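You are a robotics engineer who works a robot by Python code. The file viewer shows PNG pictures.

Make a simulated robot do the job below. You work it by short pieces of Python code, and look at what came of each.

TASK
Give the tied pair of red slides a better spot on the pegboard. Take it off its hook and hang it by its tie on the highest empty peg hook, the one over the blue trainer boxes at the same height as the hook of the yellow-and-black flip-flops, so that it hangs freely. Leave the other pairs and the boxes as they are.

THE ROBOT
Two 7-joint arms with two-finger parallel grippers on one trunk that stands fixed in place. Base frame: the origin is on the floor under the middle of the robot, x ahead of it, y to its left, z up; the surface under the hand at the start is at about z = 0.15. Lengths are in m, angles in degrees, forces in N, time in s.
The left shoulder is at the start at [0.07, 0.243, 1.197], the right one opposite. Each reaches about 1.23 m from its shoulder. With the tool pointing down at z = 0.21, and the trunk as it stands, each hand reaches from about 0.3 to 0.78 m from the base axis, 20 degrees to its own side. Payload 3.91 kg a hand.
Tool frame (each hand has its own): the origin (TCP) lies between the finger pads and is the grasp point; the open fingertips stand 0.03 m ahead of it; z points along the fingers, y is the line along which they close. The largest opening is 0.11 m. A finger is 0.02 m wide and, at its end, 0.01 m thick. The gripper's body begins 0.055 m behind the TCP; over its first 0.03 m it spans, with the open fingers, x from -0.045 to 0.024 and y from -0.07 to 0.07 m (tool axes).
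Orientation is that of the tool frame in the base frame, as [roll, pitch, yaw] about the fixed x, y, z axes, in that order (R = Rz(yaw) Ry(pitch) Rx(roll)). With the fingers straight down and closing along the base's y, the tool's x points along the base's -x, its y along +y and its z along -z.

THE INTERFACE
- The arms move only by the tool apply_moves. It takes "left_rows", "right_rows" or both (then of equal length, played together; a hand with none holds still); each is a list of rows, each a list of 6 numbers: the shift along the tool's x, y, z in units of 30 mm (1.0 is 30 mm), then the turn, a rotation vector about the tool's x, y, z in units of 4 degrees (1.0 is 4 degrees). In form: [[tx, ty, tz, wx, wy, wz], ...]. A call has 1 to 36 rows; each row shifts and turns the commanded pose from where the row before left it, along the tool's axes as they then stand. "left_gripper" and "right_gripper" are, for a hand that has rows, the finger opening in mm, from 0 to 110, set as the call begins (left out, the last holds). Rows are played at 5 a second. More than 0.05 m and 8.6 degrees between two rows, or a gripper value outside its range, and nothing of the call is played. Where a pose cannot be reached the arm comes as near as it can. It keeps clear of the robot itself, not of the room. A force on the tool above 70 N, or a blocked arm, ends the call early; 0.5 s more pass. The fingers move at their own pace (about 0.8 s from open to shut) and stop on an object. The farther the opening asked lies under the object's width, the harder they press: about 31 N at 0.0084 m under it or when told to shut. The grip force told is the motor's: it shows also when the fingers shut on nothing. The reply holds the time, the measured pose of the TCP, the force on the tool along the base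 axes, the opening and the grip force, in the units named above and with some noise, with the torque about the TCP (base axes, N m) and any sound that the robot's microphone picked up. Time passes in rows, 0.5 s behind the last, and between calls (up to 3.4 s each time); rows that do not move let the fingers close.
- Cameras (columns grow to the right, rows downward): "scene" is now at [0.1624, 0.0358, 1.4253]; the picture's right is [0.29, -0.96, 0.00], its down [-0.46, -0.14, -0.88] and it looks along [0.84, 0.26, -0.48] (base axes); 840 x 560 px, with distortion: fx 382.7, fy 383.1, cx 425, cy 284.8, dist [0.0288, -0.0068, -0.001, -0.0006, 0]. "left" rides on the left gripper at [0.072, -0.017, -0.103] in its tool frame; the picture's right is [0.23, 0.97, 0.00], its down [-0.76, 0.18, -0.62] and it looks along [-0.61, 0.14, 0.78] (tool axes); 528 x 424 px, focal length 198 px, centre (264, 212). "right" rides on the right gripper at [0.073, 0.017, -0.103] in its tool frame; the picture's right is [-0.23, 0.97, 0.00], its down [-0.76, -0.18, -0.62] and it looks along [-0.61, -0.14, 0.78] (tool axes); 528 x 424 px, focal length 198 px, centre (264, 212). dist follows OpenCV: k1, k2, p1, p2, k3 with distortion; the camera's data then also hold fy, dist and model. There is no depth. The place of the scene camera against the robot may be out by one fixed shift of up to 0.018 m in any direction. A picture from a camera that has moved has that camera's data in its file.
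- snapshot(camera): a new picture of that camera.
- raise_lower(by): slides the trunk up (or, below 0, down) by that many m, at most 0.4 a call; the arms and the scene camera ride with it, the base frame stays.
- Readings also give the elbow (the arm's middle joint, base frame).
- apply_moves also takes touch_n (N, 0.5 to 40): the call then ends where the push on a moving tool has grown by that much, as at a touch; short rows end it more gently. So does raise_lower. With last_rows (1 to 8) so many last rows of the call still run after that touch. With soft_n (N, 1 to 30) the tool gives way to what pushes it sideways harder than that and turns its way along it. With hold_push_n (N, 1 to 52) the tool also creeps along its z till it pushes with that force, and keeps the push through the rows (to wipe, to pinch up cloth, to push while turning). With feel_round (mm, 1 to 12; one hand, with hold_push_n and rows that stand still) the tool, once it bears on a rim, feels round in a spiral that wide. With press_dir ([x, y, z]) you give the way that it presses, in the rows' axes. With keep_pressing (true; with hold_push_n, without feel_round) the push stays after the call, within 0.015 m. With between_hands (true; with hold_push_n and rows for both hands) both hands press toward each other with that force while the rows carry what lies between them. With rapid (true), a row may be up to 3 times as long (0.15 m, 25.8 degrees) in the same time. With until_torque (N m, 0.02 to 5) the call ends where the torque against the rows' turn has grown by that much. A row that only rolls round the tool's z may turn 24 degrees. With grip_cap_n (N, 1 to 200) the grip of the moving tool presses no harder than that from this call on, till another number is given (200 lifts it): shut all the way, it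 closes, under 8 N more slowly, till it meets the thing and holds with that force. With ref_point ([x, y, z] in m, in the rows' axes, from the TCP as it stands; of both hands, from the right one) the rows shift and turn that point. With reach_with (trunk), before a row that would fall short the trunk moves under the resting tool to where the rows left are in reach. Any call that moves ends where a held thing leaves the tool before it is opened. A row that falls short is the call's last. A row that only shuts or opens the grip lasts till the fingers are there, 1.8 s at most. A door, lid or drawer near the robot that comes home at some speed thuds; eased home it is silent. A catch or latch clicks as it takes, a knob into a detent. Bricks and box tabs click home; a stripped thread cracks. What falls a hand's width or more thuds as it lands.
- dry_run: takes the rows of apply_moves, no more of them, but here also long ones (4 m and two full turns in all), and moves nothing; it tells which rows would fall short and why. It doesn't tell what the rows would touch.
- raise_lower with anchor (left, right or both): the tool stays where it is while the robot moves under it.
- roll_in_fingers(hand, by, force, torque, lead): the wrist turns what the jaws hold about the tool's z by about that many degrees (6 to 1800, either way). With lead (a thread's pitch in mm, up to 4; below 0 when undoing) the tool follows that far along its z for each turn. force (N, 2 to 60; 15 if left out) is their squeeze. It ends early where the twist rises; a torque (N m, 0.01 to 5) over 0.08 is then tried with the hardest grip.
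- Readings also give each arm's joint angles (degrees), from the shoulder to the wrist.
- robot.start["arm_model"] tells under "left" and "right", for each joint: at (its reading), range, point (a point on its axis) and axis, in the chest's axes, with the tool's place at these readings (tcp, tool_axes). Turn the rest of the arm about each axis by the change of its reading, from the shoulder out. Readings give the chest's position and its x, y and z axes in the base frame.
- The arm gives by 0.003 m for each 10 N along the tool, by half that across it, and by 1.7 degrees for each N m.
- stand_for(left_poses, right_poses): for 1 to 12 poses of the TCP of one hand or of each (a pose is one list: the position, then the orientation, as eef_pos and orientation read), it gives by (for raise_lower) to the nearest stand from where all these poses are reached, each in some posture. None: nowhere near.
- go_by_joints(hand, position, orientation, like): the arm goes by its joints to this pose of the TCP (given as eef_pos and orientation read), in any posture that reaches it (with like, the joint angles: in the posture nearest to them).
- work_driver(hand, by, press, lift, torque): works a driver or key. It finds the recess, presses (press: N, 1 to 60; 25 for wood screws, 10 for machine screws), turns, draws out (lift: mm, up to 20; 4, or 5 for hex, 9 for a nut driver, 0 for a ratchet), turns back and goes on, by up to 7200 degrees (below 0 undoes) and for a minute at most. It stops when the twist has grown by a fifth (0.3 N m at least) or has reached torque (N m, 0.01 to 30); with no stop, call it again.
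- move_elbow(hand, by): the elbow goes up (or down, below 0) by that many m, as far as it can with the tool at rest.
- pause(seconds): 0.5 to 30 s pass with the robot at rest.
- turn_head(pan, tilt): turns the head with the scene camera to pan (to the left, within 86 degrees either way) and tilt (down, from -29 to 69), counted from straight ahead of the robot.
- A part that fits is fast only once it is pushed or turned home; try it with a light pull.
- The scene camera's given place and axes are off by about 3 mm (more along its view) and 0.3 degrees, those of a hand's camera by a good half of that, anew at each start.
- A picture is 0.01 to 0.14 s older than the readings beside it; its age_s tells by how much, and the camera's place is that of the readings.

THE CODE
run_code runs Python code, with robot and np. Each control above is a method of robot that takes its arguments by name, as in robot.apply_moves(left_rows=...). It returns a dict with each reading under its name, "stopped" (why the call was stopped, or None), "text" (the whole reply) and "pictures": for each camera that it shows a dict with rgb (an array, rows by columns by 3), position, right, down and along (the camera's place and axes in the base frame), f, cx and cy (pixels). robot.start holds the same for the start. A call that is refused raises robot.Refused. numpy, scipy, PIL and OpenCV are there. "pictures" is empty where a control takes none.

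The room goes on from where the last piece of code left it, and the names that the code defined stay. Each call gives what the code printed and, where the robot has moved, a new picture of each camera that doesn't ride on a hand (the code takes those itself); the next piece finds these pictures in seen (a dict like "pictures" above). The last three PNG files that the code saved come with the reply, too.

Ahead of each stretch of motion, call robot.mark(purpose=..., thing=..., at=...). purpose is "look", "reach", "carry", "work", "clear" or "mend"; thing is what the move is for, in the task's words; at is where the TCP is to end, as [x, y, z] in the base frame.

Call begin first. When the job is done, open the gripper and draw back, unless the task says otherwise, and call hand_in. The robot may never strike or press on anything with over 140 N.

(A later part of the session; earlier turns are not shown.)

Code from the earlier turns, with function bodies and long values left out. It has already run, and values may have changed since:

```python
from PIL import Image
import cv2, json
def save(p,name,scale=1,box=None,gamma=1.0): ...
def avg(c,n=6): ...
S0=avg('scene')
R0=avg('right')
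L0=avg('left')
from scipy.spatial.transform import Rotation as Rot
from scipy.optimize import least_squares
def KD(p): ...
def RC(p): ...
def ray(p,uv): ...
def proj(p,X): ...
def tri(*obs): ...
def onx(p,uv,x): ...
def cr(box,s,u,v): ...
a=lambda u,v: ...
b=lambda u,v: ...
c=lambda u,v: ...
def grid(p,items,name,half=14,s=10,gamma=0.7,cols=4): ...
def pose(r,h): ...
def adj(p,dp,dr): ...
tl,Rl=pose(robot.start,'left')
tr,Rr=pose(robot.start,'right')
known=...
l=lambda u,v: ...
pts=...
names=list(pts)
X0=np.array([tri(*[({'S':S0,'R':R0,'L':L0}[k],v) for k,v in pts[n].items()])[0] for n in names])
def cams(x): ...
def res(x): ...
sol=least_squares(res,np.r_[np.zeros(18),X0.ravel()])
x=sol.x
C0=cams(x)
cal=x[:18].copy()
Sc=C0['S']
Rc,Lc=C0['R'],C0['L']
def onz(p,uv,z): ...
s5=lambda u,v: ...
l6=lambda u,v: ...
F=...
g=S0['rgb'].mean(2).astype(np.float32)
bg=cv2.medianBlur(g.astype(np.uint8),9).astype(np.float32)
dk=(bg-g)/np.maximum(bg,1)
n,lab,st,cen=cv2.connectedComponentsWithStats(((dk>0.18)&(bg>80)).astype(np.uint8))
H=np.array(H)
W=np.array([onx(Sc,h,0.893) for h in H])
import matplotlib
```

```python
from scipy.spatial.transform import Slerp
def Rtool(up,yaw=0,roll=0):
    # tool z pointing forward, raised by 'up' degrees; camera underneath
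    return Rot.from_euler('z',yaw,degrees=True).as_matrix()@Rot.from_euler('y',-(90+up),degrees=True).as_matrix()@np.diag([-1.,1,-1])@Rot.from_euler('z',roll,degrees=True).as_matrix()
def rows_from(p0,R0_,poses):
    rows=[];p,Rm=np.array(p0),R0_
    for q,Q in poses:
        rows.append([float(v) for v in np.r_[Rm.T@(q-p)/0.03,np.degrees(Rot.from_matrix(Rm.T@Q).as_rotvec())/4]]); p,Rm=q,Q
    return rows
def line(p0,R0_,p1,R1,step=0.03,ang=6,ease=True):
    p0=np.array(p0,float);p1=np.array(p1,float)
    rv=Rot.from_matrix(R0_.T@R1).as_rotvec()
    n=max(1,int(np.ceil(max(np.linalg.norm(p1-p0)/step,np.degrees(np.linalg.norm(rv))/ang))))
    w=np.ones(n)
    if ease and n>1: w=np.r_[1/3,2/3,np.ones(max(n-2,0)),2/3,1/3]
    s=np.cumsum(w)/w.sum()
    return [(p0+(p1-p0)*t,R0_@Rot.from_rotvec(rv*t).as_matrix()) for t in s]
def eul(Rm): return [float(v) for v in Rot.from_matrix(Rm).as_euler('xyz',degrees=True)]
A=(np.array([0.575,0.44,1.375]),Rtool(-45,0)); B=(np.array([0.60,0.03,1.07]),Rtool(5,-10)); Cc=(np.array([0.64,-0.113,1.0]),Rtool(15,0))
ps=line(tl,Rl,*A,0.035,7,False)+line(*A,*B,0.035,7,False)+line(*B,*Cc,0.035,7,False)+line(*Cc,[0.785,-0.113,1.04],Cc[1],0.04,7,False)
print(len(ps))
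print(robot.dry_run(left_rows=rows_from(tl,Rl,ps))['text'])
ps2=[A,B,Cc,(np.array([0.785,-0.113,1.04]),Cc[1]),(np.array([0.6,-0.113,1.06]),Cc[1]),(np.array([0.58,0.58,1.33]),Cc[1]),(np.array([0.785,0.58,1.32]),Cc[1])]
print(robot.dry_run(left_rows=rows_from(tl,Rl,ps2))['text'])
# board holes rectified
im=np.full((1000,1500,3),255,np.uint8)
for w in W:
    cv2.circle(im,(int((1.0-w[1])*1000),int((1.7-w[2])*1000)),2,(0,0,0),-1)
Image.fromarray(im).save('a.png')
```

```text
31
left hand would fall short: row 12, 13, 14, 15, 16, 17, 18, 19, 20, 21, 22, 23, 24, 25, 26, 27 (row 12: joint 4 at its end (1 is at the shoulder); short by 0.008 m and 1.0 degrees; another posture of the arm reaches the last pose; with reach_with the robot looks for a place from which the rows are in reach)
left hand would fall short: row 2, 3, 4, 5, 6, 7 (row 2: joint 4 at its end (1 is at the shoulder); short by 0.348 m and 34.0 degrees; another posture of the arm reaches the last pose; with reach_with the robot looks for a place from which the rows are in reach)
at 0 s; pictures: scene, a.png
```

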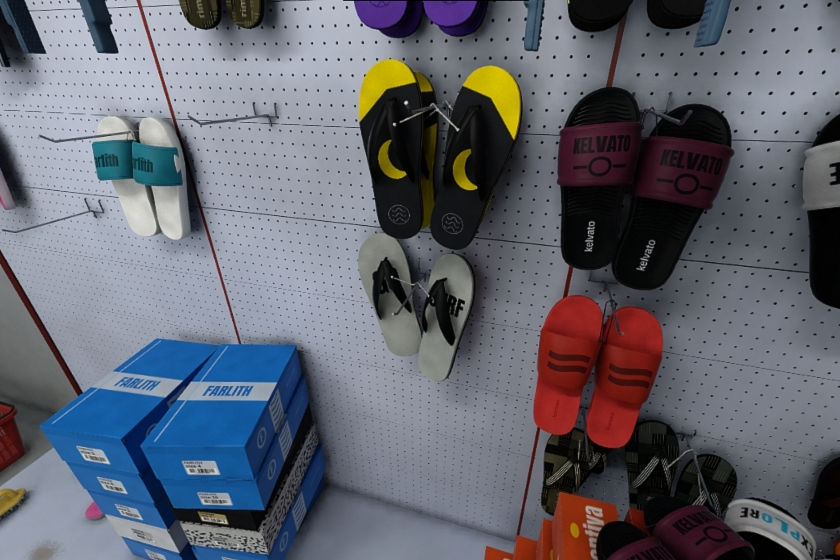

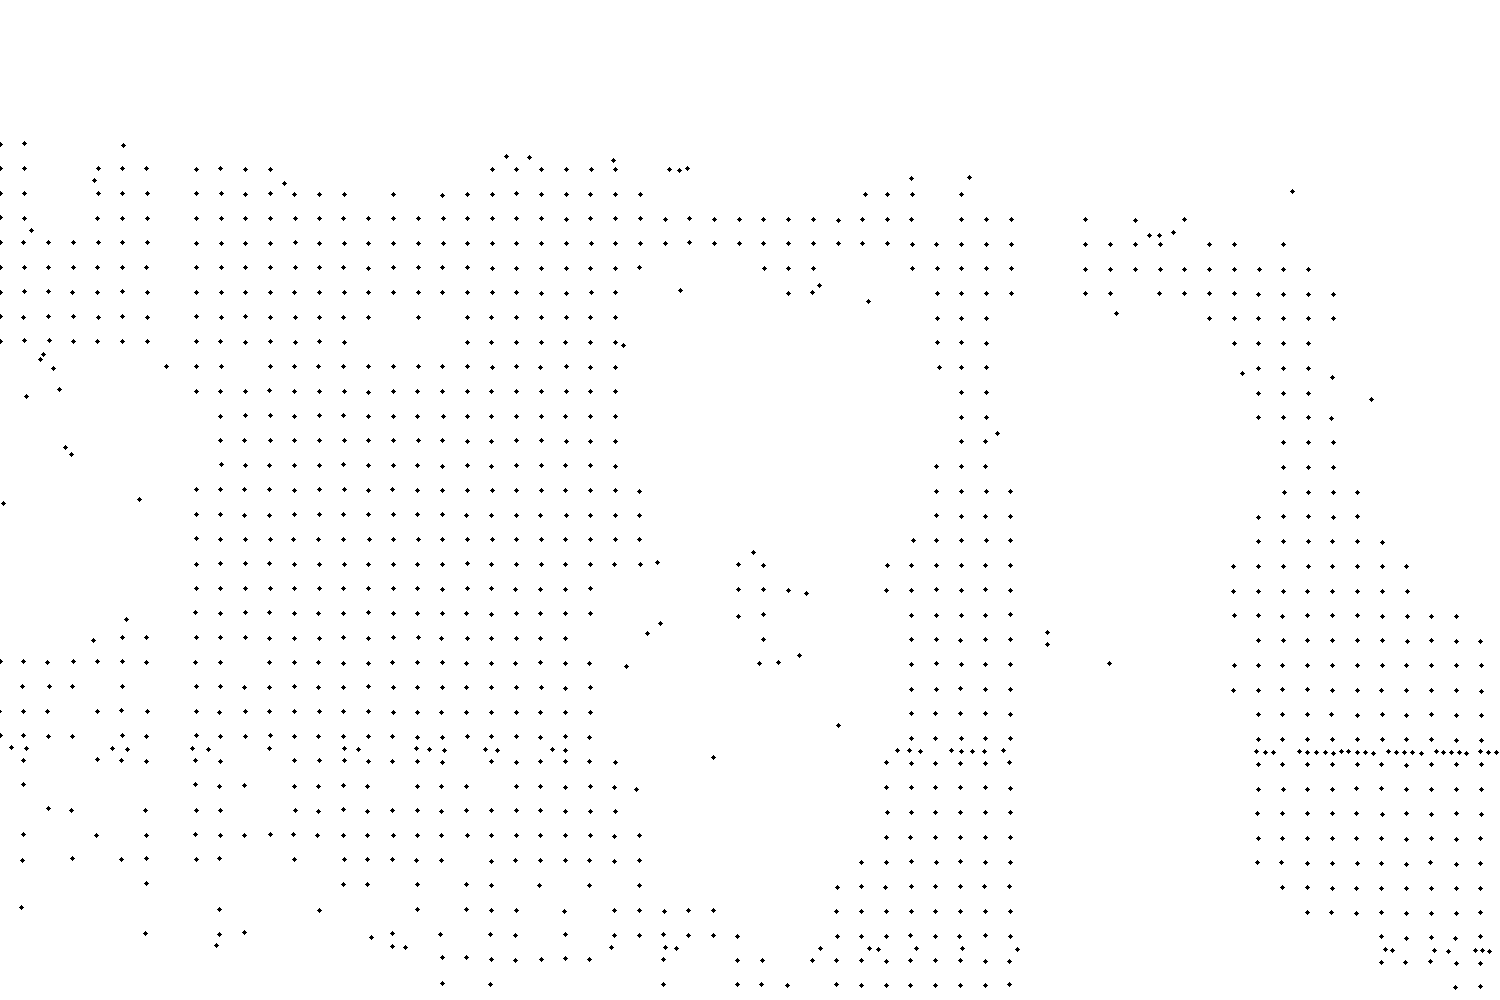

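```python
AM=robot.start['arm_model']
def fk(h,q,chest=None,axes=None):
    m=AM[h]; T=np.eye(4); P=[]
    for i in range(7):
        pt=np.array(m['point'][i]); P.append(T[:3,:3]@pt+T[:3,3])
        Rm=Rot.from_rotvec(np.array(m['axis'][i])*np.radians(q[i]-m['at'][i])).as_matrix()
        Ti=np.eye(4);Ti[:3,:3]=Rm;Ti[:3,3]=pt-Rm@pt; T=T@Ti
    ch=np.array(robot.start['chest position'] if chest is None else chest); Ax=np.array(robot.start['chest axes'] if axes is None else axes).T
    tcp=T[:3,:3]@m['tcp']+T[:3,3]; Rt=T[:3,:3]@np.array(m['tool_axes']).T
    return ch+Ax@tcp,Ax@Rt,ch+np.array(P)@Ax.T
q=list(robot.start['left_joint angles']); print(fk('left',q))
for j4 in (120,130,140,144):
    q[3]=j4; Pj=fk('left',q)[2]; print(j4,np.linalg.norm(Pj[5]-Pj[1]))
print('orange corner',tri((Sc,(1121/2,984/2)),(Rc,(463/2,272/2))))
print('lying slide toe',tri((Sc,(1240/2,1045/2)),(Rc,(458/2,247/2))))
print('lying slide strap logo',tri((Sc,(1425/2,1068/2)),(Rc,(390/2,264/2))))
print('low hook tip',tri((Sc,s5(398,1072)),(Rc,c(372,190)),(Lc,l6(256,95))))
print('yellow hook tip',onx(Sc,(406,102.5),0.70),'kelv tip',onx(Sc,(690,112),0.70))
def test(way,p0=tl,R0_=Rl,hand='left',step=0.06):
    ps=[];p,Rm=p0,R0_;idx=[]
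    for q,Q in way:
        ps+=line(p,Rm,q,Q,step,15,False); p,Rm=np.array(q),Q; idx.append(len(ps))
    print(idx,robot.dry_run(**{hand+'_rows':rows_from(p0,R0_,ps)})['text'])
for up in (15,0):
  G=Rtool(up)
  test([([0.575,0.44,1.33],Rtool(-55)),([0.6,0.2,1.07],Rtool(-20)),([0.64,-0.113,1.0],G),([0.785,-0.113,1.04],G),([0.6,-0.113,1.07],G),([0.59,0.25,1.05],G),([0.6,0.52,1.15],G),([0.62,0.58,1.34],G),([0.785,0.58,1.32],G)],step=0.08)
```

```text
(array([0.5662, 0.5982, 1.4886]), array([[-1.    , -0.0019,  0.0067],
       [-0.0019,  1.    ,  0.003 ],
       [-0.0067,  0.003 , -1.    ]]), array([[0.0702, 0.1554, 1.1972],
       [0.0702, 0.242 , 1.1972],
       [0.0678, 0.3746, 1.2908],
       [0.0968, 0.6768, 1.5198],
       [0.247 , 0.6719, 1.5854],
       [0.5649, 0.5976, 1.6787],
       [0.5652, 0.5978, 1.6236]]))
120 0.585486292008929
130 0.5082854463440658
140 0.42732692824715923
144 0.3940437931963593
orange corner (array([ 0.6896, -0.1331,  0.7456]), [array([27.4, -0.3]), array([10.8, -5.3])])
lying slide toe (array([ 0.6522, -0.1815,  0.7376]), [array([-2. , -0.6]), array([-0.8,  0.1])])
lying slide strap logo (array([ 0.6414, -0.3062,  0.788 ]), [array([-0.1, -0. ]), array([-0.,  0.])])
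low hook tip (array([ 0.7434, -0.1272,  0.7743]), [array([-3.5, -7.4]), array([-3.9, -4.9]), array([3. , 4.4])])
yellow hook tip [0.7    0.2146 1.401 ] kelv tip [ 0.7    -0.1161  1.3949]
[3, 8, 13, 15, 18, 23, 27, 30, 33] left hand would fall short: row 6, 7, 8, 9, 10, 11, 12, 13, 14, 15, 16, 17, 18, 19, 20, 21, 22, 23, 24, 25, 26 (row 6: joint 4 at its end (1 is at the shoulder); short by 0.042 m and 5.0 degrees; another posture of the arm reaches the last pose; with reach_with the robot looks for a place from which the rows are in reach)
[3, 8, 13, 15, 18, 23, 27, 30, 33] left hand would fall short: row 6, 7, 8, 9, 10, 11, 12, 13, 14, 15, 16, 17, 18, 19, 20, 21, 22, 23, 24, 25, 26, 27, 28, 29, 30, 31, 32 (row 6: joint 4 at its end (1 is at the shoulder); short by 0.042 m and 5.0 degrees; another posture of the arm reaches the last pose; with reach_with the robot looks for a place from which the rows are in reach)
at 0 s; pictures: scene
```

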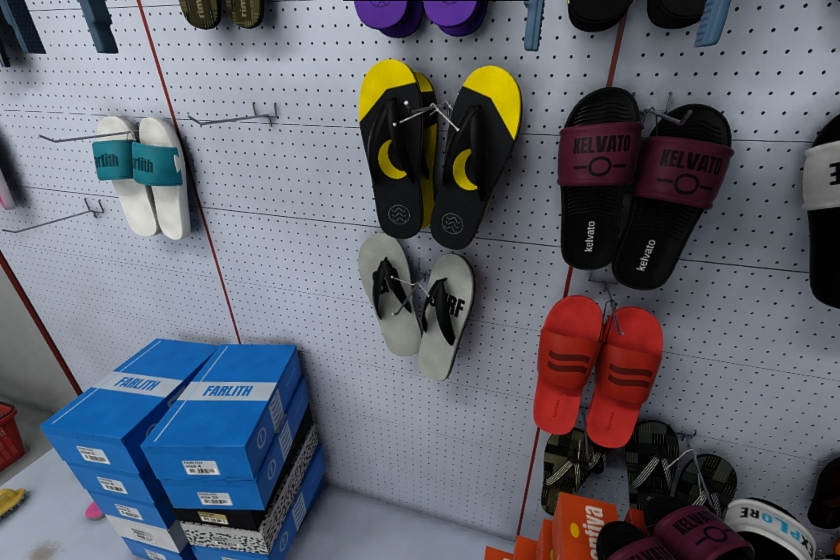

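```python
sh=np.array([0.07,0.243,1.197])
def wd(way): return [round(float(np.linalg.norm(np.array(p)-0.19*Q[:,2]-sh)),3) for p,Q in way]
for up in (15,0):
  G=Rtool(up)
  way=[([0.6,0.42,1.30],Rtool(-70)),([0.61,0.24,1.12],Rtool(-55)),([0.63,0.0,1.0],Rtool(-15)),([0.65,-0.113,0.99],G),([0.785,-0.113,1.04],G),([0.6,-0.113,1.07],G),([0.59,0.05,1.0],G),([0.59,0.243,0.93],G),([0.59,0.43,1.0],G),([0.6,0.54,1.15],G),([0.62,0.58,1.34],G),([0.785,0.58,1.32],G)]
  print(wd(way)); test(way,step=0.1)
for up in (0,-19):
  G=Rtool(up)
  way=[([0.6,0.42,1.30],Rtool(-70)),([0.61,0.24,1.12],Rtool(-55)),([0.63,0.05,0.98],Rtool(-25)),([0.65,-0.06,0.9],G),([0.785,-0.06,0.865],G),([0.6,-0.06,0.89],G),([0.59,0.243,0.88],G),([0.6,0.54,1.05],G),([0.62,0.63,1.17],G),([0.785,0.63,1.15],G)]
  print(wd(way)); test(way,step=0.1)
```

```text
[0.572, 0.438, 0.472, 0.591, 0.672, 0.527, 0.459, 0.462, 0.457, 0.466, 0.507, 0.634]
[3, 6, 9, 11, 13, 15, 17, 20, 22, 24, 26, 28] left hand would fall short: row 9, 10, 11, 12, 13, 14, 15, 16, 17, 18, 19, 20, 21 (row 9: joint 1, 2 at its end (1 is at the shoulder); short by 0.088 m and 13.0 degrees; another posture of the arm reaches the last pose; with reach_with the robot looks for a place from which the rows are in reach)
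[0.572, 0.438, 0.472, 0.567, 0.653, 0.508, 0.43, 0.424, 0.427, 0.454, 0.513, 0.636]
[3, 6, 9, 11, 13, 15, 17, 20, 22, 24, 26, 28] left hand would fall short: row 9, 10, 11, 12, 13, 14, 15, 16, 17, 18, 19, 20 (row 9: joint 1, 2 at its end (1 is at the shoulder); short by 0.088 m and 13.0 degrees; another posture of the arm reaches the last pose; with reach_with the robot looks for a place from which the rows are in reach)
[0.572, 0.438, 0.454, 0.576, 0.691, 0.549, 0.458, 0.475, 0.529, 0.654]
[3, 6, 9, 11, 13, 15, 19, 23, 25, 27] left hand would fall short: row 9, 10, 11, 12, 13, 14, 15, 16, 17, 18, 19, 20 (row 9: joint 1, 2 at its end (1 is at the shoulder); short by 0.049 m and 6.0 degrees; another posture of the arm reaches the last pose; with reach_with the robot looks for a place from which the rows are in reach)
[0.572, 0.438, 0.454, 0.554, 0.672, 0.524, 0.425, 0.467, 0.537, 0.661]
[3, 6, 9, 11, 13, 15, 19, 23, 25, 27] left hand would fall short: row 9, 10, 11, 12, 13, 14, 15, 16, 17, 18, 19 (row 9: joint 1, 2 at its end (1 is at the shoulder); short by 0.049 m and 6.0 degrees; another posture of the arm reaches the last pose; with reach_with the robot looks for a place from which the rows are in reach)
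at 0 s; pictures: scene
```

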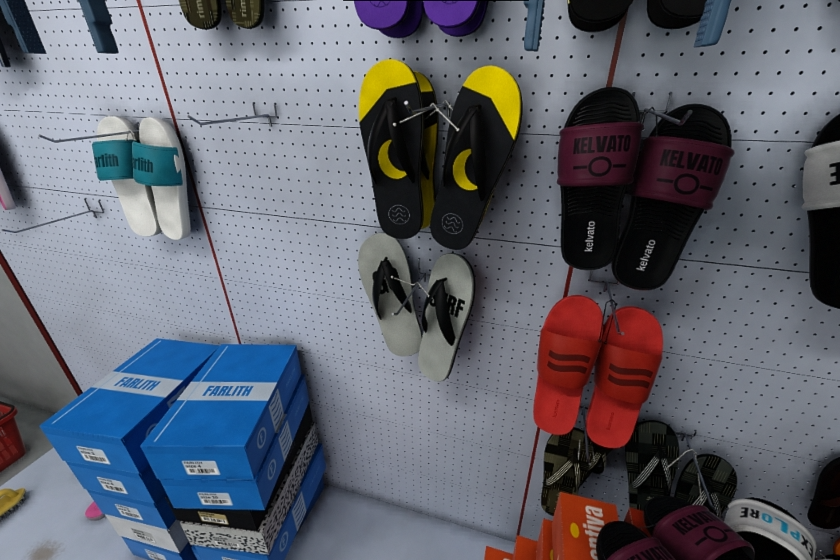

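```python
def ik(h,p,Q,q0,wq=1e-4,dz=0,qref=None):
    rg=np.array(AM[h]['range']); lo,hi=rg[:,0]+3,rg[:,1]-3
    ch=np.array(robot.start['chest position'])+[0,0,dz]
    qref=np.array(q0 if qref is None else qref,float)
    def r(q):
        t,Rt,_=fk(h,q,ch); return np.r_[t-p,0.3*Rot.from_matrix(Rt.T@Q).as_rotvec(),wq*np.radians(q-qref)]
    s=least_squares(r,np.clip(q0,lo+.01,hi-.01),bounds=(lo,hi),max_nfev=60,x_scale=50)
    return s.x,np.linalg.norm(s.fun[:6])
rng=np.random.default_rng(0)
def sols(h,p,Q,n=25,dz=0):
    rg=np.array(AM[h]['range']); out=[]
    for i in range(n):
        q,e=ik(h,np.array(p),Q,rng.uniform(rg[:,0],rg[:,1]),dz=dz)
        if e<1e-3: out.append((q,fk(h,q)[2][3]+[0,0,dz]))
    out.sort(key=lambda t:t[1][2])
    for q,e in out: print('  ',np.round(q),np.round(e,2))
for h in ('left','right'):
  for p in ([0.785,-0.113,1.04],[0.6,-0.113,1.07],[0.785,0.58,1.32]):
    print(h,p); sols(h,p,Rtool(10),16)
```

```text
left [0.785, -0.113, 1.04]
   [  17.  -13.  -31.  109.  126.   42. -143.] [0.26 0.1  0.71]
   [ 16. -16. -29. 109. -53. -39.  34.] [0.24 0.08 0.71]
   [ 41.  11. -59. 109. -46. -70.  65.] [0.44 0.32 0.81]
   [ 58.  18. -77. 109. -37. -83.  80.] [0.52 0.37 0.93]
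   [  59.   18.  -78.  109.  143.   84. -100.] [0.52 0.38 0.93]
left [0.6, -0.113, 1.07]
   [  18.    0.  -52.  129.  122.   67. -138.] [0.26 0.21 0.69]
   [ 19.   1. -53. 129. -58. -68.  43.] [0.26 0.22 0.69]
   [ 19.   1. -53. 129. -58. -68.  43.] [0.27 0.22 0.69]
   [ -2. -19. -40. 129. -59. -42.  24.] [0.09 0.04 0.69]
   [ -2. -20. -39. 129. -58. -41.  23.] [0.08 0.04 0.7 ]
   [  39.   12.  -69.  129.  129.   89. -123.] [0.42 0.32 0.79]
   [ 52.  16. -79. 129. -45. -99.  67.] [0.49 0.35 0.88]
   [  73.   17.  -96.  129.  -32. -112.   84.] [0.57 0.36 1.03]
left [0.785, 0.58, 1.32]
   [ 40.  21.  26. 114.  37. -63. -15.] [0.42 0.45 0.84]
   [  50.    6.   36.  114. -148.   74.  148.] [0.5  0.32 0.87]
   [  29.   52.    8.  114. -145.   42. -159.] [0.26 0.67 0.93]
   [  59.   -5.   47.  114. -154.   81.  134.] [0.55 0.22 0.94]
   [  30.   74.  -10.  114. -161.   30. -122.] [0.18 0.76 1.08]
   [  30.   74.  -10.  114. -161.   30. -122.] [0.18 0.76 1.08]
   [ 34.  78. -16. 114.  14. -29.  66.] [0.17 0.77 1.12]
   [ 74.  85. -63. 114.   2. -28.  86.] [0.15 0.78 1.19]
   [ 82.  86. -71. 114.   1. -28.  88.] [0.15 0.78 1.2 ]
   [ 125.   85. -117.  114.   -4.  -28.   95.] [0.14 0.78 1.23]
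   [ -9. 126.  -7. 114. 145.  41. -24.] [0.16 0.68 1.5 ]
   [130. -13. 122. 114. 161.  87.  58.] [0.49 0.15 1.53]
   [130. -13. 122. 114. 161.  87.  58.] [0.49 0.15 1.53]
   [-12. 136. -12. 114. -37. -47. 169.] [0.18 0.62 1.56]
right [0.785, -0.113, 1.04]
   [ 12.  -7. -11. 121. -20. -35.  10.] [ 0.22 -0.17  0.68]
   [ 15.   2. -17. 121. -27. -39.  25.] [ 0.24 -0.25  0.68]
   [ 11. -15.  -6. 121. -11. -33.  -6.] [ 0.21 -0.1   0.69]
   [  18.   10.  -23.  121.  148.   44. -143.] [ 0.27 -0.32  0.7 ]
   [ 18.  11. -24. 121. -32. -45.  39.] [ 0.27 -0.34  0.7 ]
   [ 11. -20.  -3. 121.  -6. -32. -15.] [ 0.2  -0.06  0.71]
   [  25.   23.  -34.  121.  144.   53. -125.] [ 0.31 -0.43  0.75]
   [ 34.  32. -46. 121. -36. -60.  67.] [ 0.35 -0.51  0.82]
   [ 48.  40. -64. 121. 145.  69. -99.] [ 0.41 -0.57  0.92]
   [  82.   43. -104.  121.  -27.  -83.  104.] [ 0.48 -0.59  1.13]
right [0.6, -0.113, 1.07]
right [0.785, 0.58, 1.32]
at 0 s; pictures: none, as the robot has not moved
```

```python
q0=np.array(robot.start['left_joint angles'])
def sweep(q0,q1,n=11):
    p0=fk('left',q0)[0];p1=fk('left',q1)[0];d=(p1-p0)/np.linalg.norm(p1-p0)
    for t in np.linspace(0,1,n):
        p,Rt,P=fk('left',q0+(q1-q0)*t); e=p-p0; dev=np.linalg.norm(e-d*np.clip(e@d,0,np.linalg.norm(p1-p0)))
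        print(round(t,1),np.round(p,3),'z',np.round(Rt[:,2],2),'wrist',np.round(P[5],2),'elb',np.round(P[3],2),'dev',round(dev,3))
for p,Q,g in [([0.58,0.05,0.99],Rtool(-5,-20),[0,10,-35,138,-40,-60,30]),([0.56,0.52,1.25],Rtool(-20,0),[-5,65,5,135,70,-50,10])]:
    q1,e=ik('left',np.array(p),Q,np.array(g,float)); print(np.round(q1),e); sweep(q0,q1)
```

```text
[ 24.  37. -52. 141. -21. -62.  57.] 0.015080431933099188
0.0 [0.566 0.598 1.489] z [ 0.01  0.   -1.  ] wrist [0.56 0.6  1.68] elb [0.1  0.68 1.52] dev 0.0
0.1 [0.577 0.675 1.373] z [ 0.02  0.1  -0.99] wrist [0.57 0.66 1.56] elb [0.09 0.72 1.45] dev 0.137
0.2 [0.588 0.719 1.254] z [ 0.05  0.2  -0.98] wrist [0.58 0.68 1.44] elb [0.09 0.76 1.37] dev 0.256
0.3 [0.602 0.727 1.137] z [ 0.1   0.28 -0.95] wrist [0.58 0.67 1.32] elb [0.1  0.78 1.28] dev 0.347
0.4 [0.621 0.698 1.033] z [ 0.19  0.34 -0.92] wrist [0.59 0.63 1.21] elb [0.11 0.78 1.2 ] dev 0.406
0.5 [0.643 0.634 0.947] z [ 0.33  0.35 -0.88] wrist [0.58 0.57 1.11] elb [0.13 0.77 1.11] dev 0.429
0.6 [0.664 0.539 0.887] z [ 0.5   0.3  -0.81] wrist [0.57 0.48 1.04] elb [0.15 0.75 1.03] dev 0.412
0.7 [0.676 0.42  0.86 ] z [ 0.68  0.19 -0.71] wrist [0.55 0.38 1.  ] elb [0.18 0.72 0.96] dev 0.355
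0.8 [0.672 0.289 0.869] z [ 0.83  0.02 -0.56] wrist [0.51 0.28 0.97] elb [0.21 0.67 0.89] dev 0.262
0.9 [0.645 0.159 0.911] z [ 0.92 -0.16 -0.34] wrist [0.47 0.19 0.98] elb [0.24 0.61 0.84] dev 0.14
1.0 [0.592 0.045 0.983] z [ 0.94 -0.34 -0.07] wrist [0.41 0.11 1.  ] elb [0.27 0.55 0.8 ] dev 0.0
[-11.  67.  44. 139.  57. -69.  34.] 7.961095007100793e-07
0.0 [0.566 0.598 1.489] z [ 0.01  0.   -1.  ] wrist [0.56 0.6  1.68] elb [0.1  0.68 1.52] dev 0.0
0.1 [0.581 0.602 1.438] z [ 0.07  0.03 -1.  ] wrist [0.57 0.6  1.63] elb [0.1  0.71 1.47] dev 0.025
0.2 [0.593 0.601 1.393] z [ 0.15  0.04 -0.99] wrist [0.56 0.59 1.58] elb [0.11 0.73 1.43] dev 0.044
0.3 [0.603 0.596 1.353] z [ 0.25  0.05 -0.97] wrist [0.55 0.59 1.54] elb [0.11 0.75 1.38] dev 0.057
0.4 [0.609 0.588 1.319] z [ 0.36  0.04 -0.93] wrist [0.54 0.58 1.5 ] elb [0.11 0.77 1.32] dev 0.064
0.5 [0.612 0.577 1.292] z [ 0.47  0.03 -0.88] wrist [0.52 0.57 1.46] elb [0.11 0.78 1.27] dev 0.065
0.6 [0.611 0.566 1.272] z [ 0.58  0.02 -0.81] wrist [0.5  0.56 1.43] elb [0.1  0.78 1.22] dev 0.062
0.7 [0.606 0.553 1.258] z [ 0.69  0.   -0.72] wrist [0.47 0.55 1.4 ] elb [0.1  0.78 1.16] dev 0.054
0.8 [0.596 0.541 1.251] z [ 0.79 -0.01 -0.61] wrist [0.45 0.54 1.37] elb [0.09 0.78 1.11] dev 0.041
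0.9 [0.581 0.53  1.248] z [ 0.88 -0.01 -0.48] wrist [0.41 0.53 1.34] elb [0.07 0.77 1.06] dev 0.023
1.0 [0.56 0.52 1.25] z [ 0.94  0.   -0.34] wrist [0.38 0.52 1.32] elb [0.06 0.75 1.01] dev 0.0
at 0 s; pictures: none, as the robot has not moved
```

```python
pA,QA=np.array([0.565,0.53,1.305]),Rtool(-15,0)
q1,e=ik('left',pA,QA,np.array([0,52,35,137,55,-65,10.]),wq=3e-3); print(np.round(q1),e); sweep(q0,q1)
```

```text
[  8.  62.  35. 137.  57. -76.  28.] 2.254310142342647e-05
0.0 [0.566 0.598 1.489] z [ 0.01  0.   -1.  ] wrist [0.56 0.6  1.68] elb [0.1  0.68 1.52] dev 0.0
0.1 [0.572 0.61  1.446] z [ 0.08  0.02 -1.  ] wrist [0.56 0.61 1.64] elb [0.09 0.71 1.47] dev 0.026
0.2 [0.578 0.615 1.408] z [ 0.17  0.03 -0.98] wrist [0.54 0.61 1.59] elb [0.09 0.74 1.42] dev 0.046
0.3 [0.584 0.614 1.374] z [ 0.28  0.04 -0.96] wrist [0.53 0.61 1.56] elb [0.09 0.76 1.36] dev 0.058
0.4 [0.59  0.609 1.347] z [ 0.39  0.04 -0.92] wrist [0.52 0.6  1.52] elb [0.1  0.77 1.31] dev 0.064
0.5 [0.594 0.6   1.325] z [ 0.51  0.03 -0.86] wrist [0.5  0.59 1.49] elb [0.1  0.78 1.25] dev 0.065
0.6 [0.596 0.587 1.31 ] z [ 0.62  0.02 -0.78] wrist [0.48 0.58 1.46] elb [0.1  0.78 1.19] dev 0.061
0.7 [0.595 0.573 1.301] z [ 0.73  0.   -0.68] wrist [0.46 0.57 1.43] elb [0.11 0.78 1.13] dev 0.052
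0.8 [0.59  0.558 1.298] z [ 0.83 -0.01 -0.56] wrist [0.43 0.56 1.4 ] elb [0.12 0.77 1.08] dev 0.039
0.9 [0.58  0.544 1.299] z [ 0.91 -0.01 -0.42] wrist [0.41 0.55 1.38] elb [0.12 0.75 1.02] dev 0.021
1.0 [0.565 0.53  1.305] z [ 0.97 -0.   -0.26] wrist [0.38 0.53 1.35] elb [0.13 0.73 0.97] dev 0.0
at 0 s; pictures: none, as the robot has not moved
```

```python
robot.mark(purpose='reach',thing='tied pair of red slides',at=[float(v) for v in pA])
r=robot.go_by_joints(hand='left',position=[float(v) for v in pA],orientation=eul(QA),like=[float(v) for v in q1])
print(r['text']); last=r
L1=avg('left'); S1=avg('scene'); r1=r
save(L1,'a.png',2,None,0.8)
```

```text
t: 4.7
left_eef_pos: [0.565, 0.5306, 1.3058]
left_orientation: [-179.4, 75.2, -179.3]
left_contact_force: [0.3, -0.8, -0.1]
left_wrist_torque: [-0.02, -0.02, 0.0]
left_grip_width: 0.1101
left_finger_force: 0.0
left_joint angles: [52.0, 115.5, -38.3, 137.8, 49.1, -32.2, 67.2]
left_elbow: [-0.0788, 0.7409, 1.3502]
right_eef_pos: [0.5428, -0.0097, 1.4794]
right_orientation: [-179.9, -0.1, 180.0]
right_contact_force: [-0.5, 0.7, -0.7]
right_wrist_torque: [0.01, -0.03, 0.02]
right_grip_width: 0.11
right_finger_force: 0.1
right_joint angles: [117.7, 27.0, -67.2, 103.6, -54.5, 115.1, -90.1]
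right_elbow: [0.5058, -0.4572, 1.4404]
trunk travel left (down, up): [-0.642, 0.298]
chest position: [0.0059, 0.0041, 1.1972]
chest axes: [[1.0, -0.0001, -0.0055], [0.0, 1.0, -0.0031], [0.0055, 0.0031, 1.0]]
head pan, tilt: [17.1, 28.2]
at 5 s; pictures: scene, a.png
```

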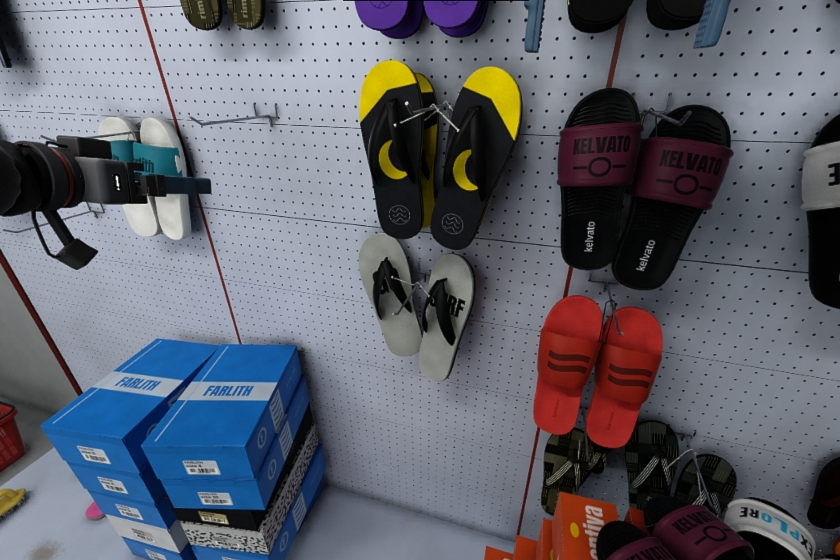

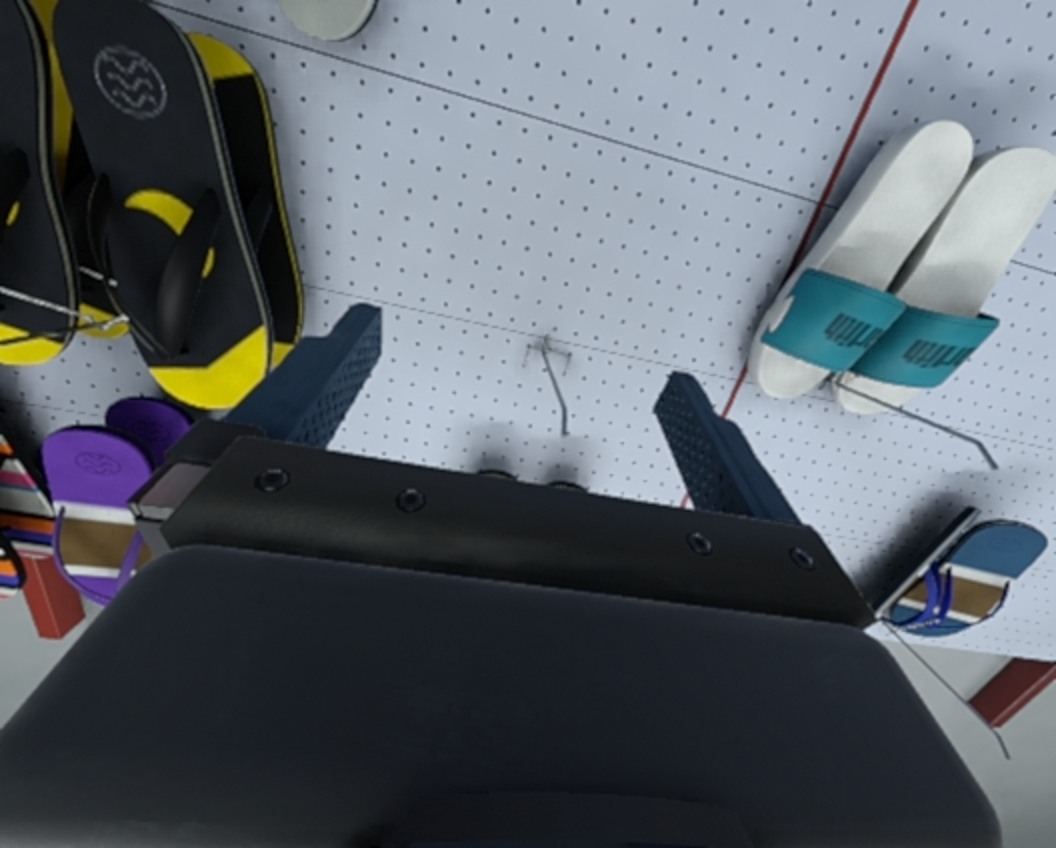

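```python
grid(None,[(L1,(282.3,216.6)),(L1,(281.5,204)),(L1,(271.3,173.5)),(S1,(187.8,116)),(S1,(200.5,124)),(S1,(268,115.5))],'a.png',cols=3,half=16)
p,Q=pose(last,'left')
for up in (15,0):
  G=Rtool(up)
  way=[([0.6,0.45,1.12],Rtool(-15)),([0.62,0.24,0.97],Rtool(-15)),([0.63,0.0,0.97],Rtool(-5)),([0.65,-0.113,0.99],G),([0.785,-0.113,1.04],G),([0.6,-0.113,1.07],G),([0.59,0.05,1.0],G),([0.59,0.243,0.93],G),([0.59,0.43,1.0],G),([0.6,0.54,1.15],G),([0.62,0.58,1.34],G),([0.785,0.58,1.32],G)]
  print(wd(way)); test(way,p,Q,step=0.08)
```

```text
[0.405, 0.407, 0.491, 0.591, 0.672, 0.527, 0.459, 0.462, 0.457, 0.466, 0.507, 0.634]
[3, 7, 11, 13, 15, 18, 21, 24, 27, 30, 33, 36] left hand would fall short: row 4, 5, 6, 7, 8, 9, 10, 11 (row 4: joint 4 at its end (1 is at the shoulder); short by 0.032 m and 0.0 degrees; another posture of the arm reaches the last pose; with reach_with the robot looks for a place from which the rows are in reach)
[0.405, 0.407, 0.491, 0.567, 0.653, 0.508, 0.43, 0.424, 0.427, 0.454, 0.513, 0.636]
[3, 7, 11, 13, 15, 18, 21, 24, 27, 30, 33, 36] left hand would fall short: row 4, 5, 6, 7, 8, 9, 10, 11 (row 4: joint 4 at its end (1 is at the shoulder); short by 0.032 m and 0.0 degrees; another posture of the arm reaches the last pose; with reach_with the robot looks for a place from which the rows are in reach)
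at 5 s; pictures: scene, a.png
```

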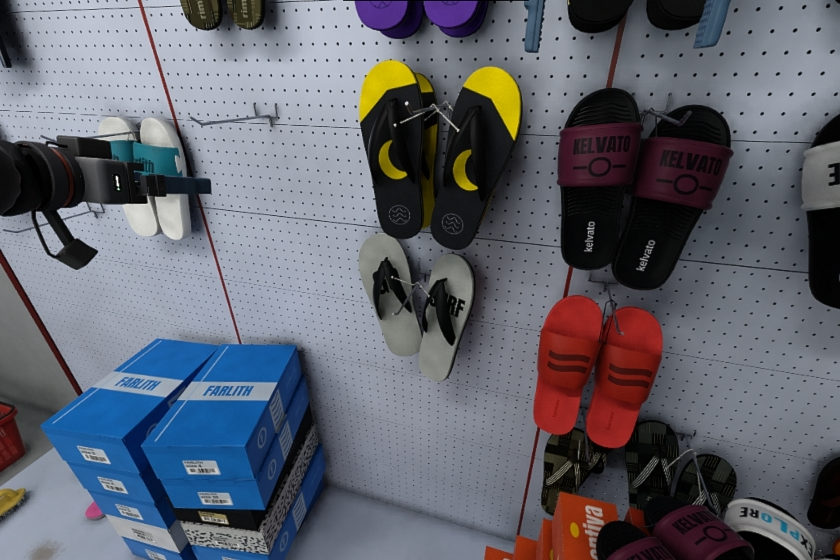

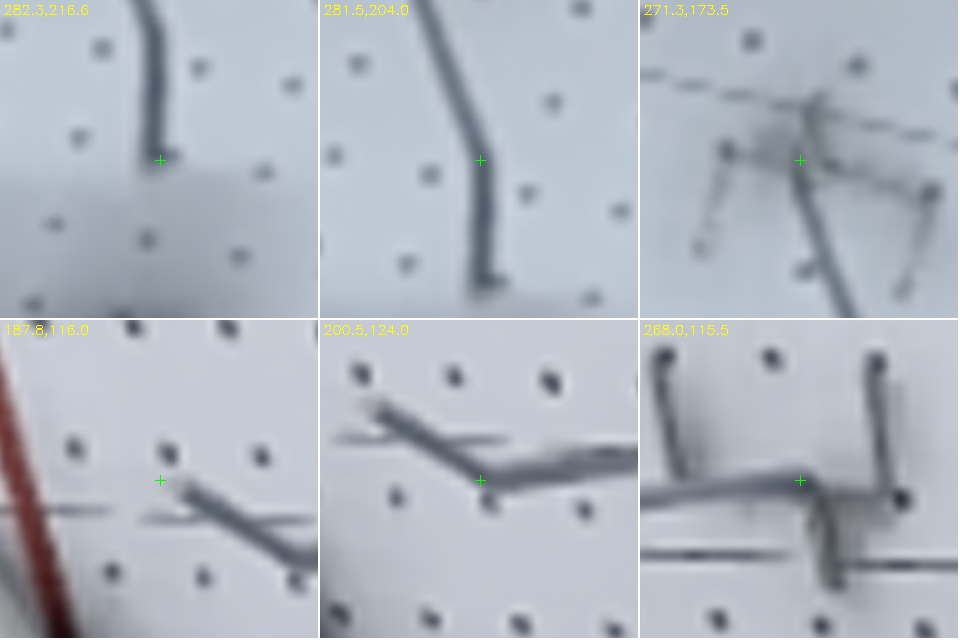

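```python
def cs(p): return adj(p,cal[0:3],cal[3:6])
def cl(p): return adj(p,np.zeros(3),cal[15:18])
print('tip',tri((cs(S1),(189.7,116.5)),(cl(L1),(281.4,217.2)),(Lc,l(297,256))))
print('bend',tri((cs(S1),(201.5,124)),(cl(L1),(281.9,204.3))))
print('base',tri((cs(S1),(268,115.7)),(cl(L1),(270.8,173.8))))
from scipy.interpolate import CubicSpline,PchipInterpolator
def spline(p0,Q0,way,step=0.035,ang=6.5,ramp=3,ramp_end=None):
    P=np.array([p0]+[w[0] for w in way],float)
    V=np.array([np.zeros(3)]+[Rot.from_matrix(Q0.T@w[1]).as_rotvec() for w in way])
    d=np.maximum(np.linalg.norm(np.diff(P,axis=0),axis=1)/step,np.degrees(np.linalg.norm(np.diff(V,axis=0),axis=1))/ang)
    s=np.r_[0,np.cumsum(d)]; f=PchipInterpolator(s,np.c_[P,V])
    ss=np.linspace(0,s[-1],600); Y=f(ss)
    dd=np.maximum(np.linalg.norm(np.diff(Y[:,:3],axis=0),axis=1)/step,np.degrees(np.linalg.norm(np.diff(Y[:,3:],axis=0),axis=1))/ang)
    L=np.r_[0,np.cumsum(dd)]
    re=ramp if ramp_end is None else ramp_end
    n=1
    while True:
        i=np.arange(n); w=np.minimum(1,np.minimum((i+1)/ramp,(n-i)/re))
        if w.sum()>=L[-1]: break
        n+=1
    Y=f(np.interp(np.cumsum(w)/w.sum()*L[-1],L,ss))
    return [(y[:3],Q0@Rot.from_rotvec(y[3:]).as_matrix()) for y in Y]
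p,Q=pose(last,'left')
G=Rtool(12)
way=[([0.605,0.51,1.13],Rtool(-15)),([0.62,0.38,0.985],Rtool(-15,-5)),([0.625,0.2,0.94],Rtool(-12,-10)),([0.635,0.03,0.965],Rtool(-5,-12)),([0.655,-0.113,0.99],G),([0.785,-0.113,1.04],G),([0.6,-0.113,1.07],G),([0.59,0.05,1.02],G),([0.59,0.243,0.95],G),([0.59,0.43,1.02],G),([0.6,0.54,1.15],G),([0.62,0.58,1.34],G),([0.785,0.58,1.32],G)]
print(wd(way)); test(way,p,Q,step=0.09)
ps=spline(p,Q,way[:4]); print(len(ps),wd(ps)); print(robot.dry_run(left_rows=rows_from(p,Q,ps))['text'])
```

```text
tip (array([0.7007, 0.5797, 1.3728]), [array([0.1, 0.6]), array([-0.5,  0.4]), array([0.3, 0.3])])
bend (array([0.7217, 0.5811, 1.3605]), [array([0.2, 0.2]), array([0.1, 0.3])])
base (array([0.8952, 0.58  , 1.3574]), [array([1.1, 1.5]), array([0.3, 1.4])])
[0.442, 0.43, 0.431, 0.47, 0.589, 0.667, 0.522, 0.442, 0.44, 0.44, 0.463, 0.507, 0.633]
[3, 6, 9, 11, 13, 15, 18, 20, 23, 26, 28, 31, 33] every row is in reach
24 [0.45, 0.447, 0.444, 0.442, 0.442, 0.442, 0.441, 0.439, 0.437, 0.435, 0.433, 0.431, 0.428, 0.426, 0.426, 0.427, 0.429, 0.431, 0.436, 0.442, 0.45, 0.46, 0.466, 0.47]
every row is in reach
at 5 s; pictures: scene
```

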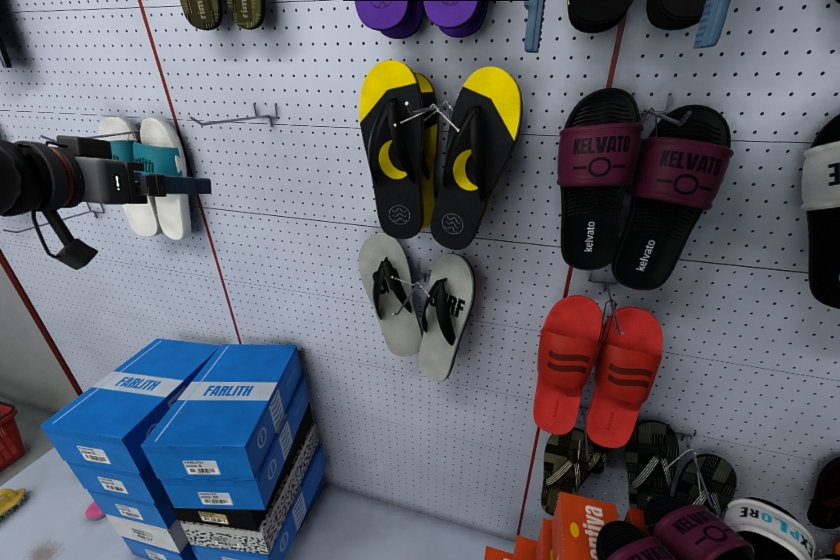

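```python
def go(ps,hand='left',grip=None,**kw):
    global last
    p,Q=pose(last,hand)
    a={hand+'_rows':rows_from(p,Q,ps)}
    if grip is not None: a[hand+'_gripper']=grip
    last=robot.apply_moves(**a,**kw)
    print('\n'.join(s for s in last['text'].split('\n') if not s.startswith(('right','chest axes','head','trunk'))), last['stopped'])
    return last
p,Q=pose(last,'left')
way=[([0.605,0.51,1.13],Rtool(-15)),([0.62,0.38,0.985],Rtool(-15,-4)),([0.625,0.2,0.94],Rtool(-12,-8)),([0.635,0.02,0.985],Rtool(-5,-8))]
ps=spline(p,Q,way); d=robot.dry_run(left_rows=rows_from(p,Q,ps))['text']; print(d)
if d.startswith('every'):
    robot.mark(purpose='reach',thing='tied pair of red slides',at=way[-1][0])
    r2=go(ps); L2=avg('left'); S2=avg('scene')
    save(L2,'a.png',2,None,0.8)
    u,v=proj(cl(L2),[0.8,-0.113,1.05]); bx2=(int(u)-55,int(v)-55,int(u)+55,int(v)+55); print(bx2); save(L2,'b.png',9,bx2,0.7)
```

```text
every row is in reach
t: 10.5
left_eef_pos: [0.6323, 0.0187, 0.983]
left_orientation: [177.8, 84.7, 169.8]
left_contact_force: [-0.5, -0.3, 0.0]
left_wrist_torque: [-0.02, 0.02, 0.03]
left_grip_width: 0.1101
left_finger_force: 0.1
left_joint angles: [52.0, 37.0, -79.5, 136.2, -24.9, -86.4, 77.6]
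left_elbow: [0.4311, 0.5382, 0.9224]
left joints allow a turn about the tool's z of: [320.0, -160.0]
chest position: [0.0108, -0.0004, 1.1965] None
(127, 109, 237, 219)
at 11 s; pictures: scene, a.png, b.png
```

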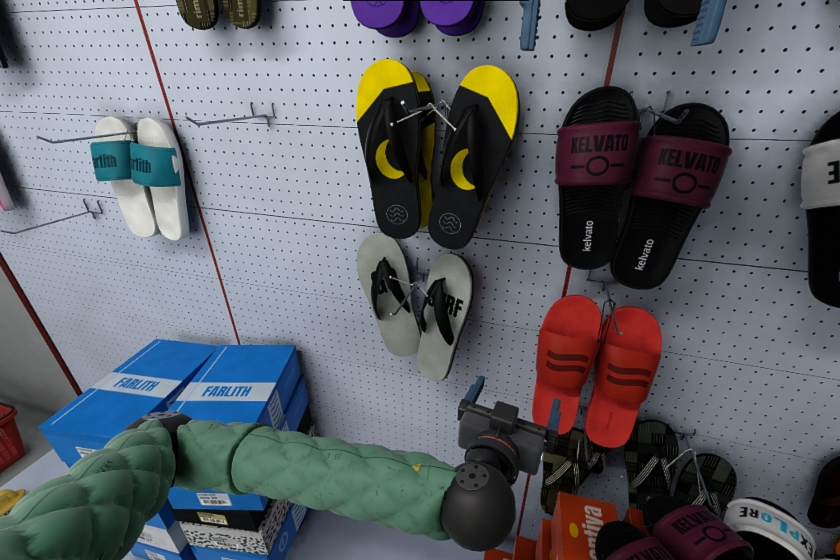

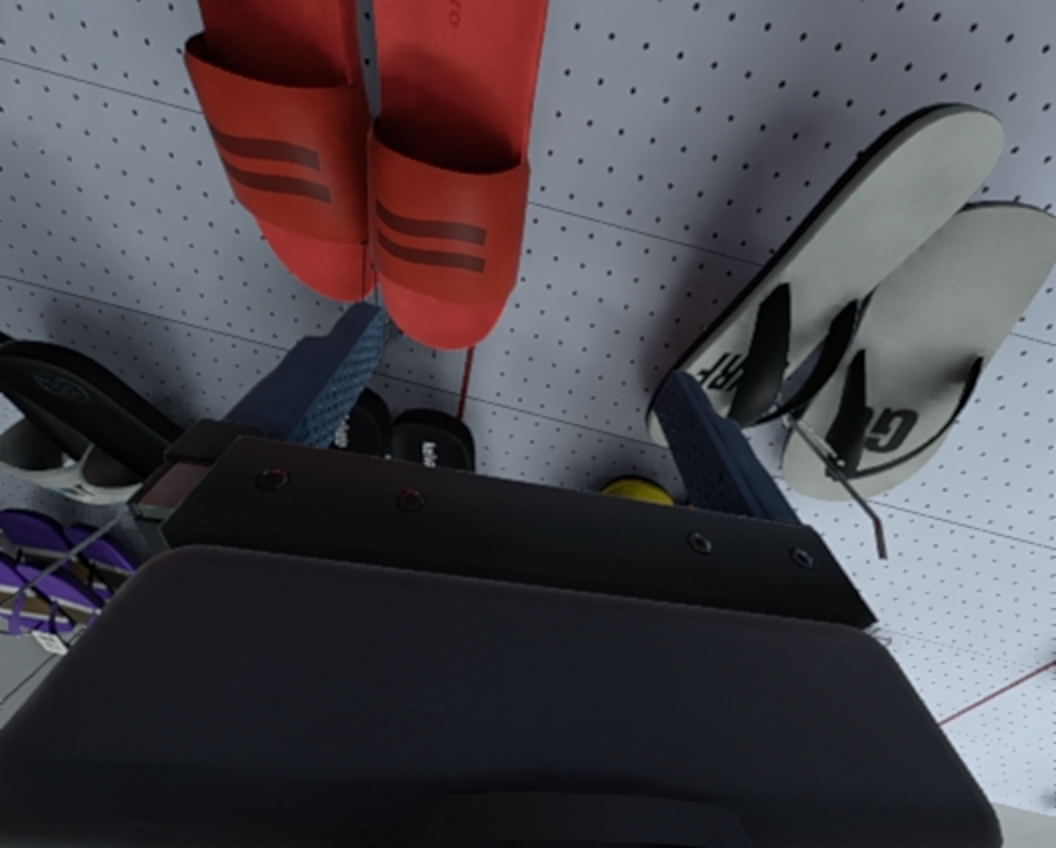

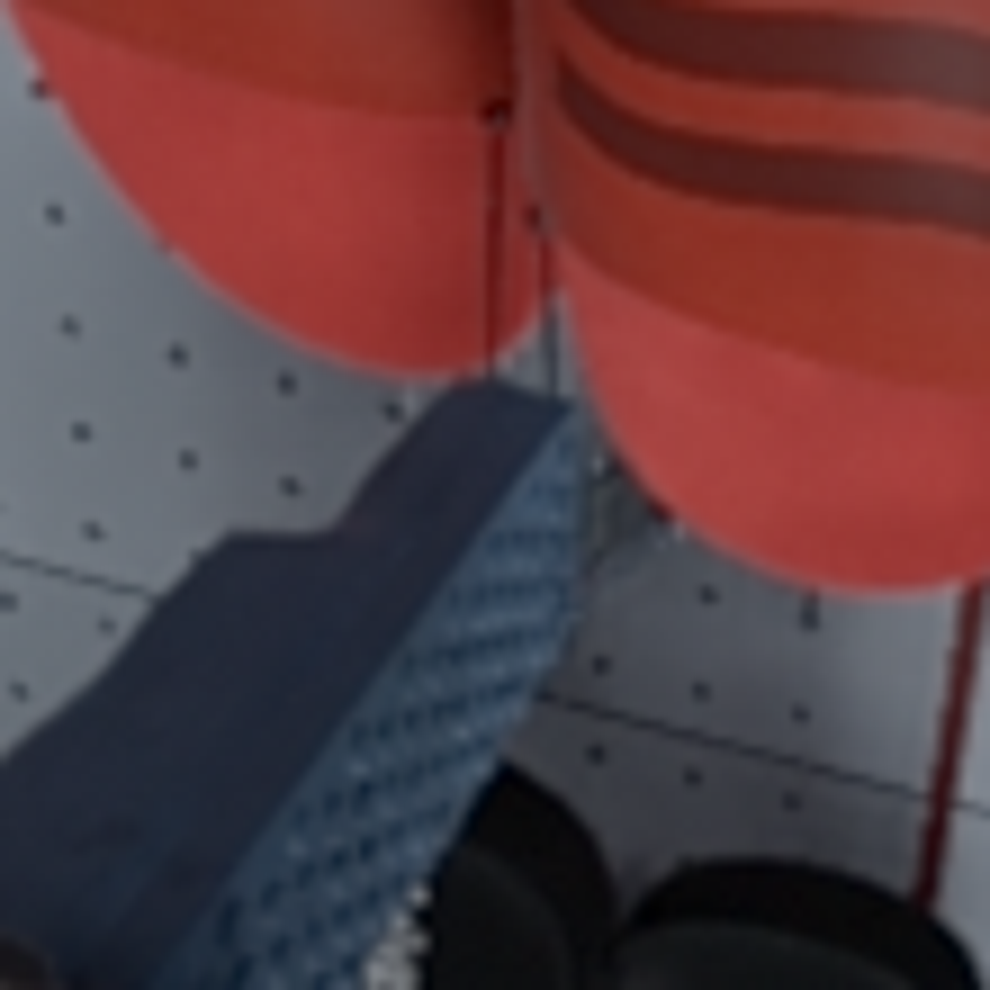

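```python
L2c=cl(L2); S2c=cs(S2)
m=lambda u,v:cr(bx2,9,u,v); h2=lambda u,v:cr((0,0),2,u,v)
print('R knot',tri((Sc,a(441,661)),(L2c,m(497,113))))
print('Lstripe1 outer',tri((Sc,s5(198,513)),(Rc,c(582,381)),(L2c,h2(484,266))))
print('Lstripe2 outer',tri((Sc,s5(191,567)),(Rc,c(574,337)),(L2c,h2(486,237))))
print('Lstripe1 inner',tri((Sc,s5(396,553)),(Rc,c(408,420)),(L2c,h2(378,238))))
print('Lstripe2 inner',tri((Sc,s5(380,606)),(Rc,c(406,378)),(L2c,h2(377,207))))
print('Rstripe1 inner',tri((Sc,s5(500,580)),(Rc,c(318,445)),(L2c,h2(329,195))))
print('Rstripe2 inner',tri((Sc,s5(493,632)),(Rc,c(316,402)),(L2c,h2(319,161))))
print('Lstrap top outer',tri((Sc,s5(160,398)),(Rc,c(648,492)),(Lc,l6(208,435)),(L2c,h2(512,285))))
print('greytip',tri((Sc,(392.3,313.5)),(L2c,h2(883,556))))
# commanded pose check
p,Q=pose(r1,'left'); rows=rows_from(p,Q,ps)
def play(p,Q,rows):
    p=np.array(p)
    for r_ in rows:
        p=p+Q@np.array(r_[:3])*0.03; Q=Q@Rot.from_rotvec(np.radians(np.array(r_[3:])*4)).as_matrix()
    return p,Q
pc,Qc=play(pA,QA,rows); print(pc,eul(Qc))
save(L2,'a.png',5,(80,0,280,190),0.6)
save(S2,'b.png',12,(575,280,635,360),0.6)
```

```text
R knot (array([ 0.8234, -0.1255,  0.9938]), [array([0.1, 0.1]), array([0.2, 0.1])])
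Lstripe1 outer (array([ 0.7813, -0.0286,  0.9788]), [array([-0. ,  0.5]), array([-0. ,  0.2]), array([0.1, 0.4])])
Lstripe2 outer (array([ 0.7719, -0.0288,  0.9606]), [array([-0.1,  0.5]), array([0.1, 0.2]), array([-0.2,  0.4])])
Lstripe1 inner (array([ 0.7813, -0.0969,  0.9783]), [array([-0.5, -0.3]), array([-0.3, -0.1]), array([ 0.2, -0.1])])
Lstripe2 inner (array([ 0.7733, -0.095 ,  0.9597]), [array([-0.1, -0.4]), array([ 0. , -0.1]), array([-0.3, -0.4])])
Rstripe1 inner (array([ 0.793 , -0.1355,  0.964 ]), [array([-0.6,  0.4]), array([0.1, 0.3]), array([-1. ,  0.2])])
Rstripe2 inner (array([ 0.7838, -0.1354,  0.9464]), [array([-0.9,  0.7]), array([-0. ,  0.4]), array([-0.9,  0.5])])
Lstrap top outer (array([ 0.8245, -0.0128,  0.9979]), [array([1. , 0.8]), array([-0.1,  0.8]), array([ 1.3, -0.5]), array([0.3, 1.6])])
greytip (array([0.7038, 0.2493, 1.063 ]), [array([ 0.9, -0.6]), array([2.1, 0.6])])
[0.6328 0.0201 0.9826] [178.64436227001636, 84.77813507989255, 170.5295760202103]
at 11 s; pictures: a.png, b.png
```

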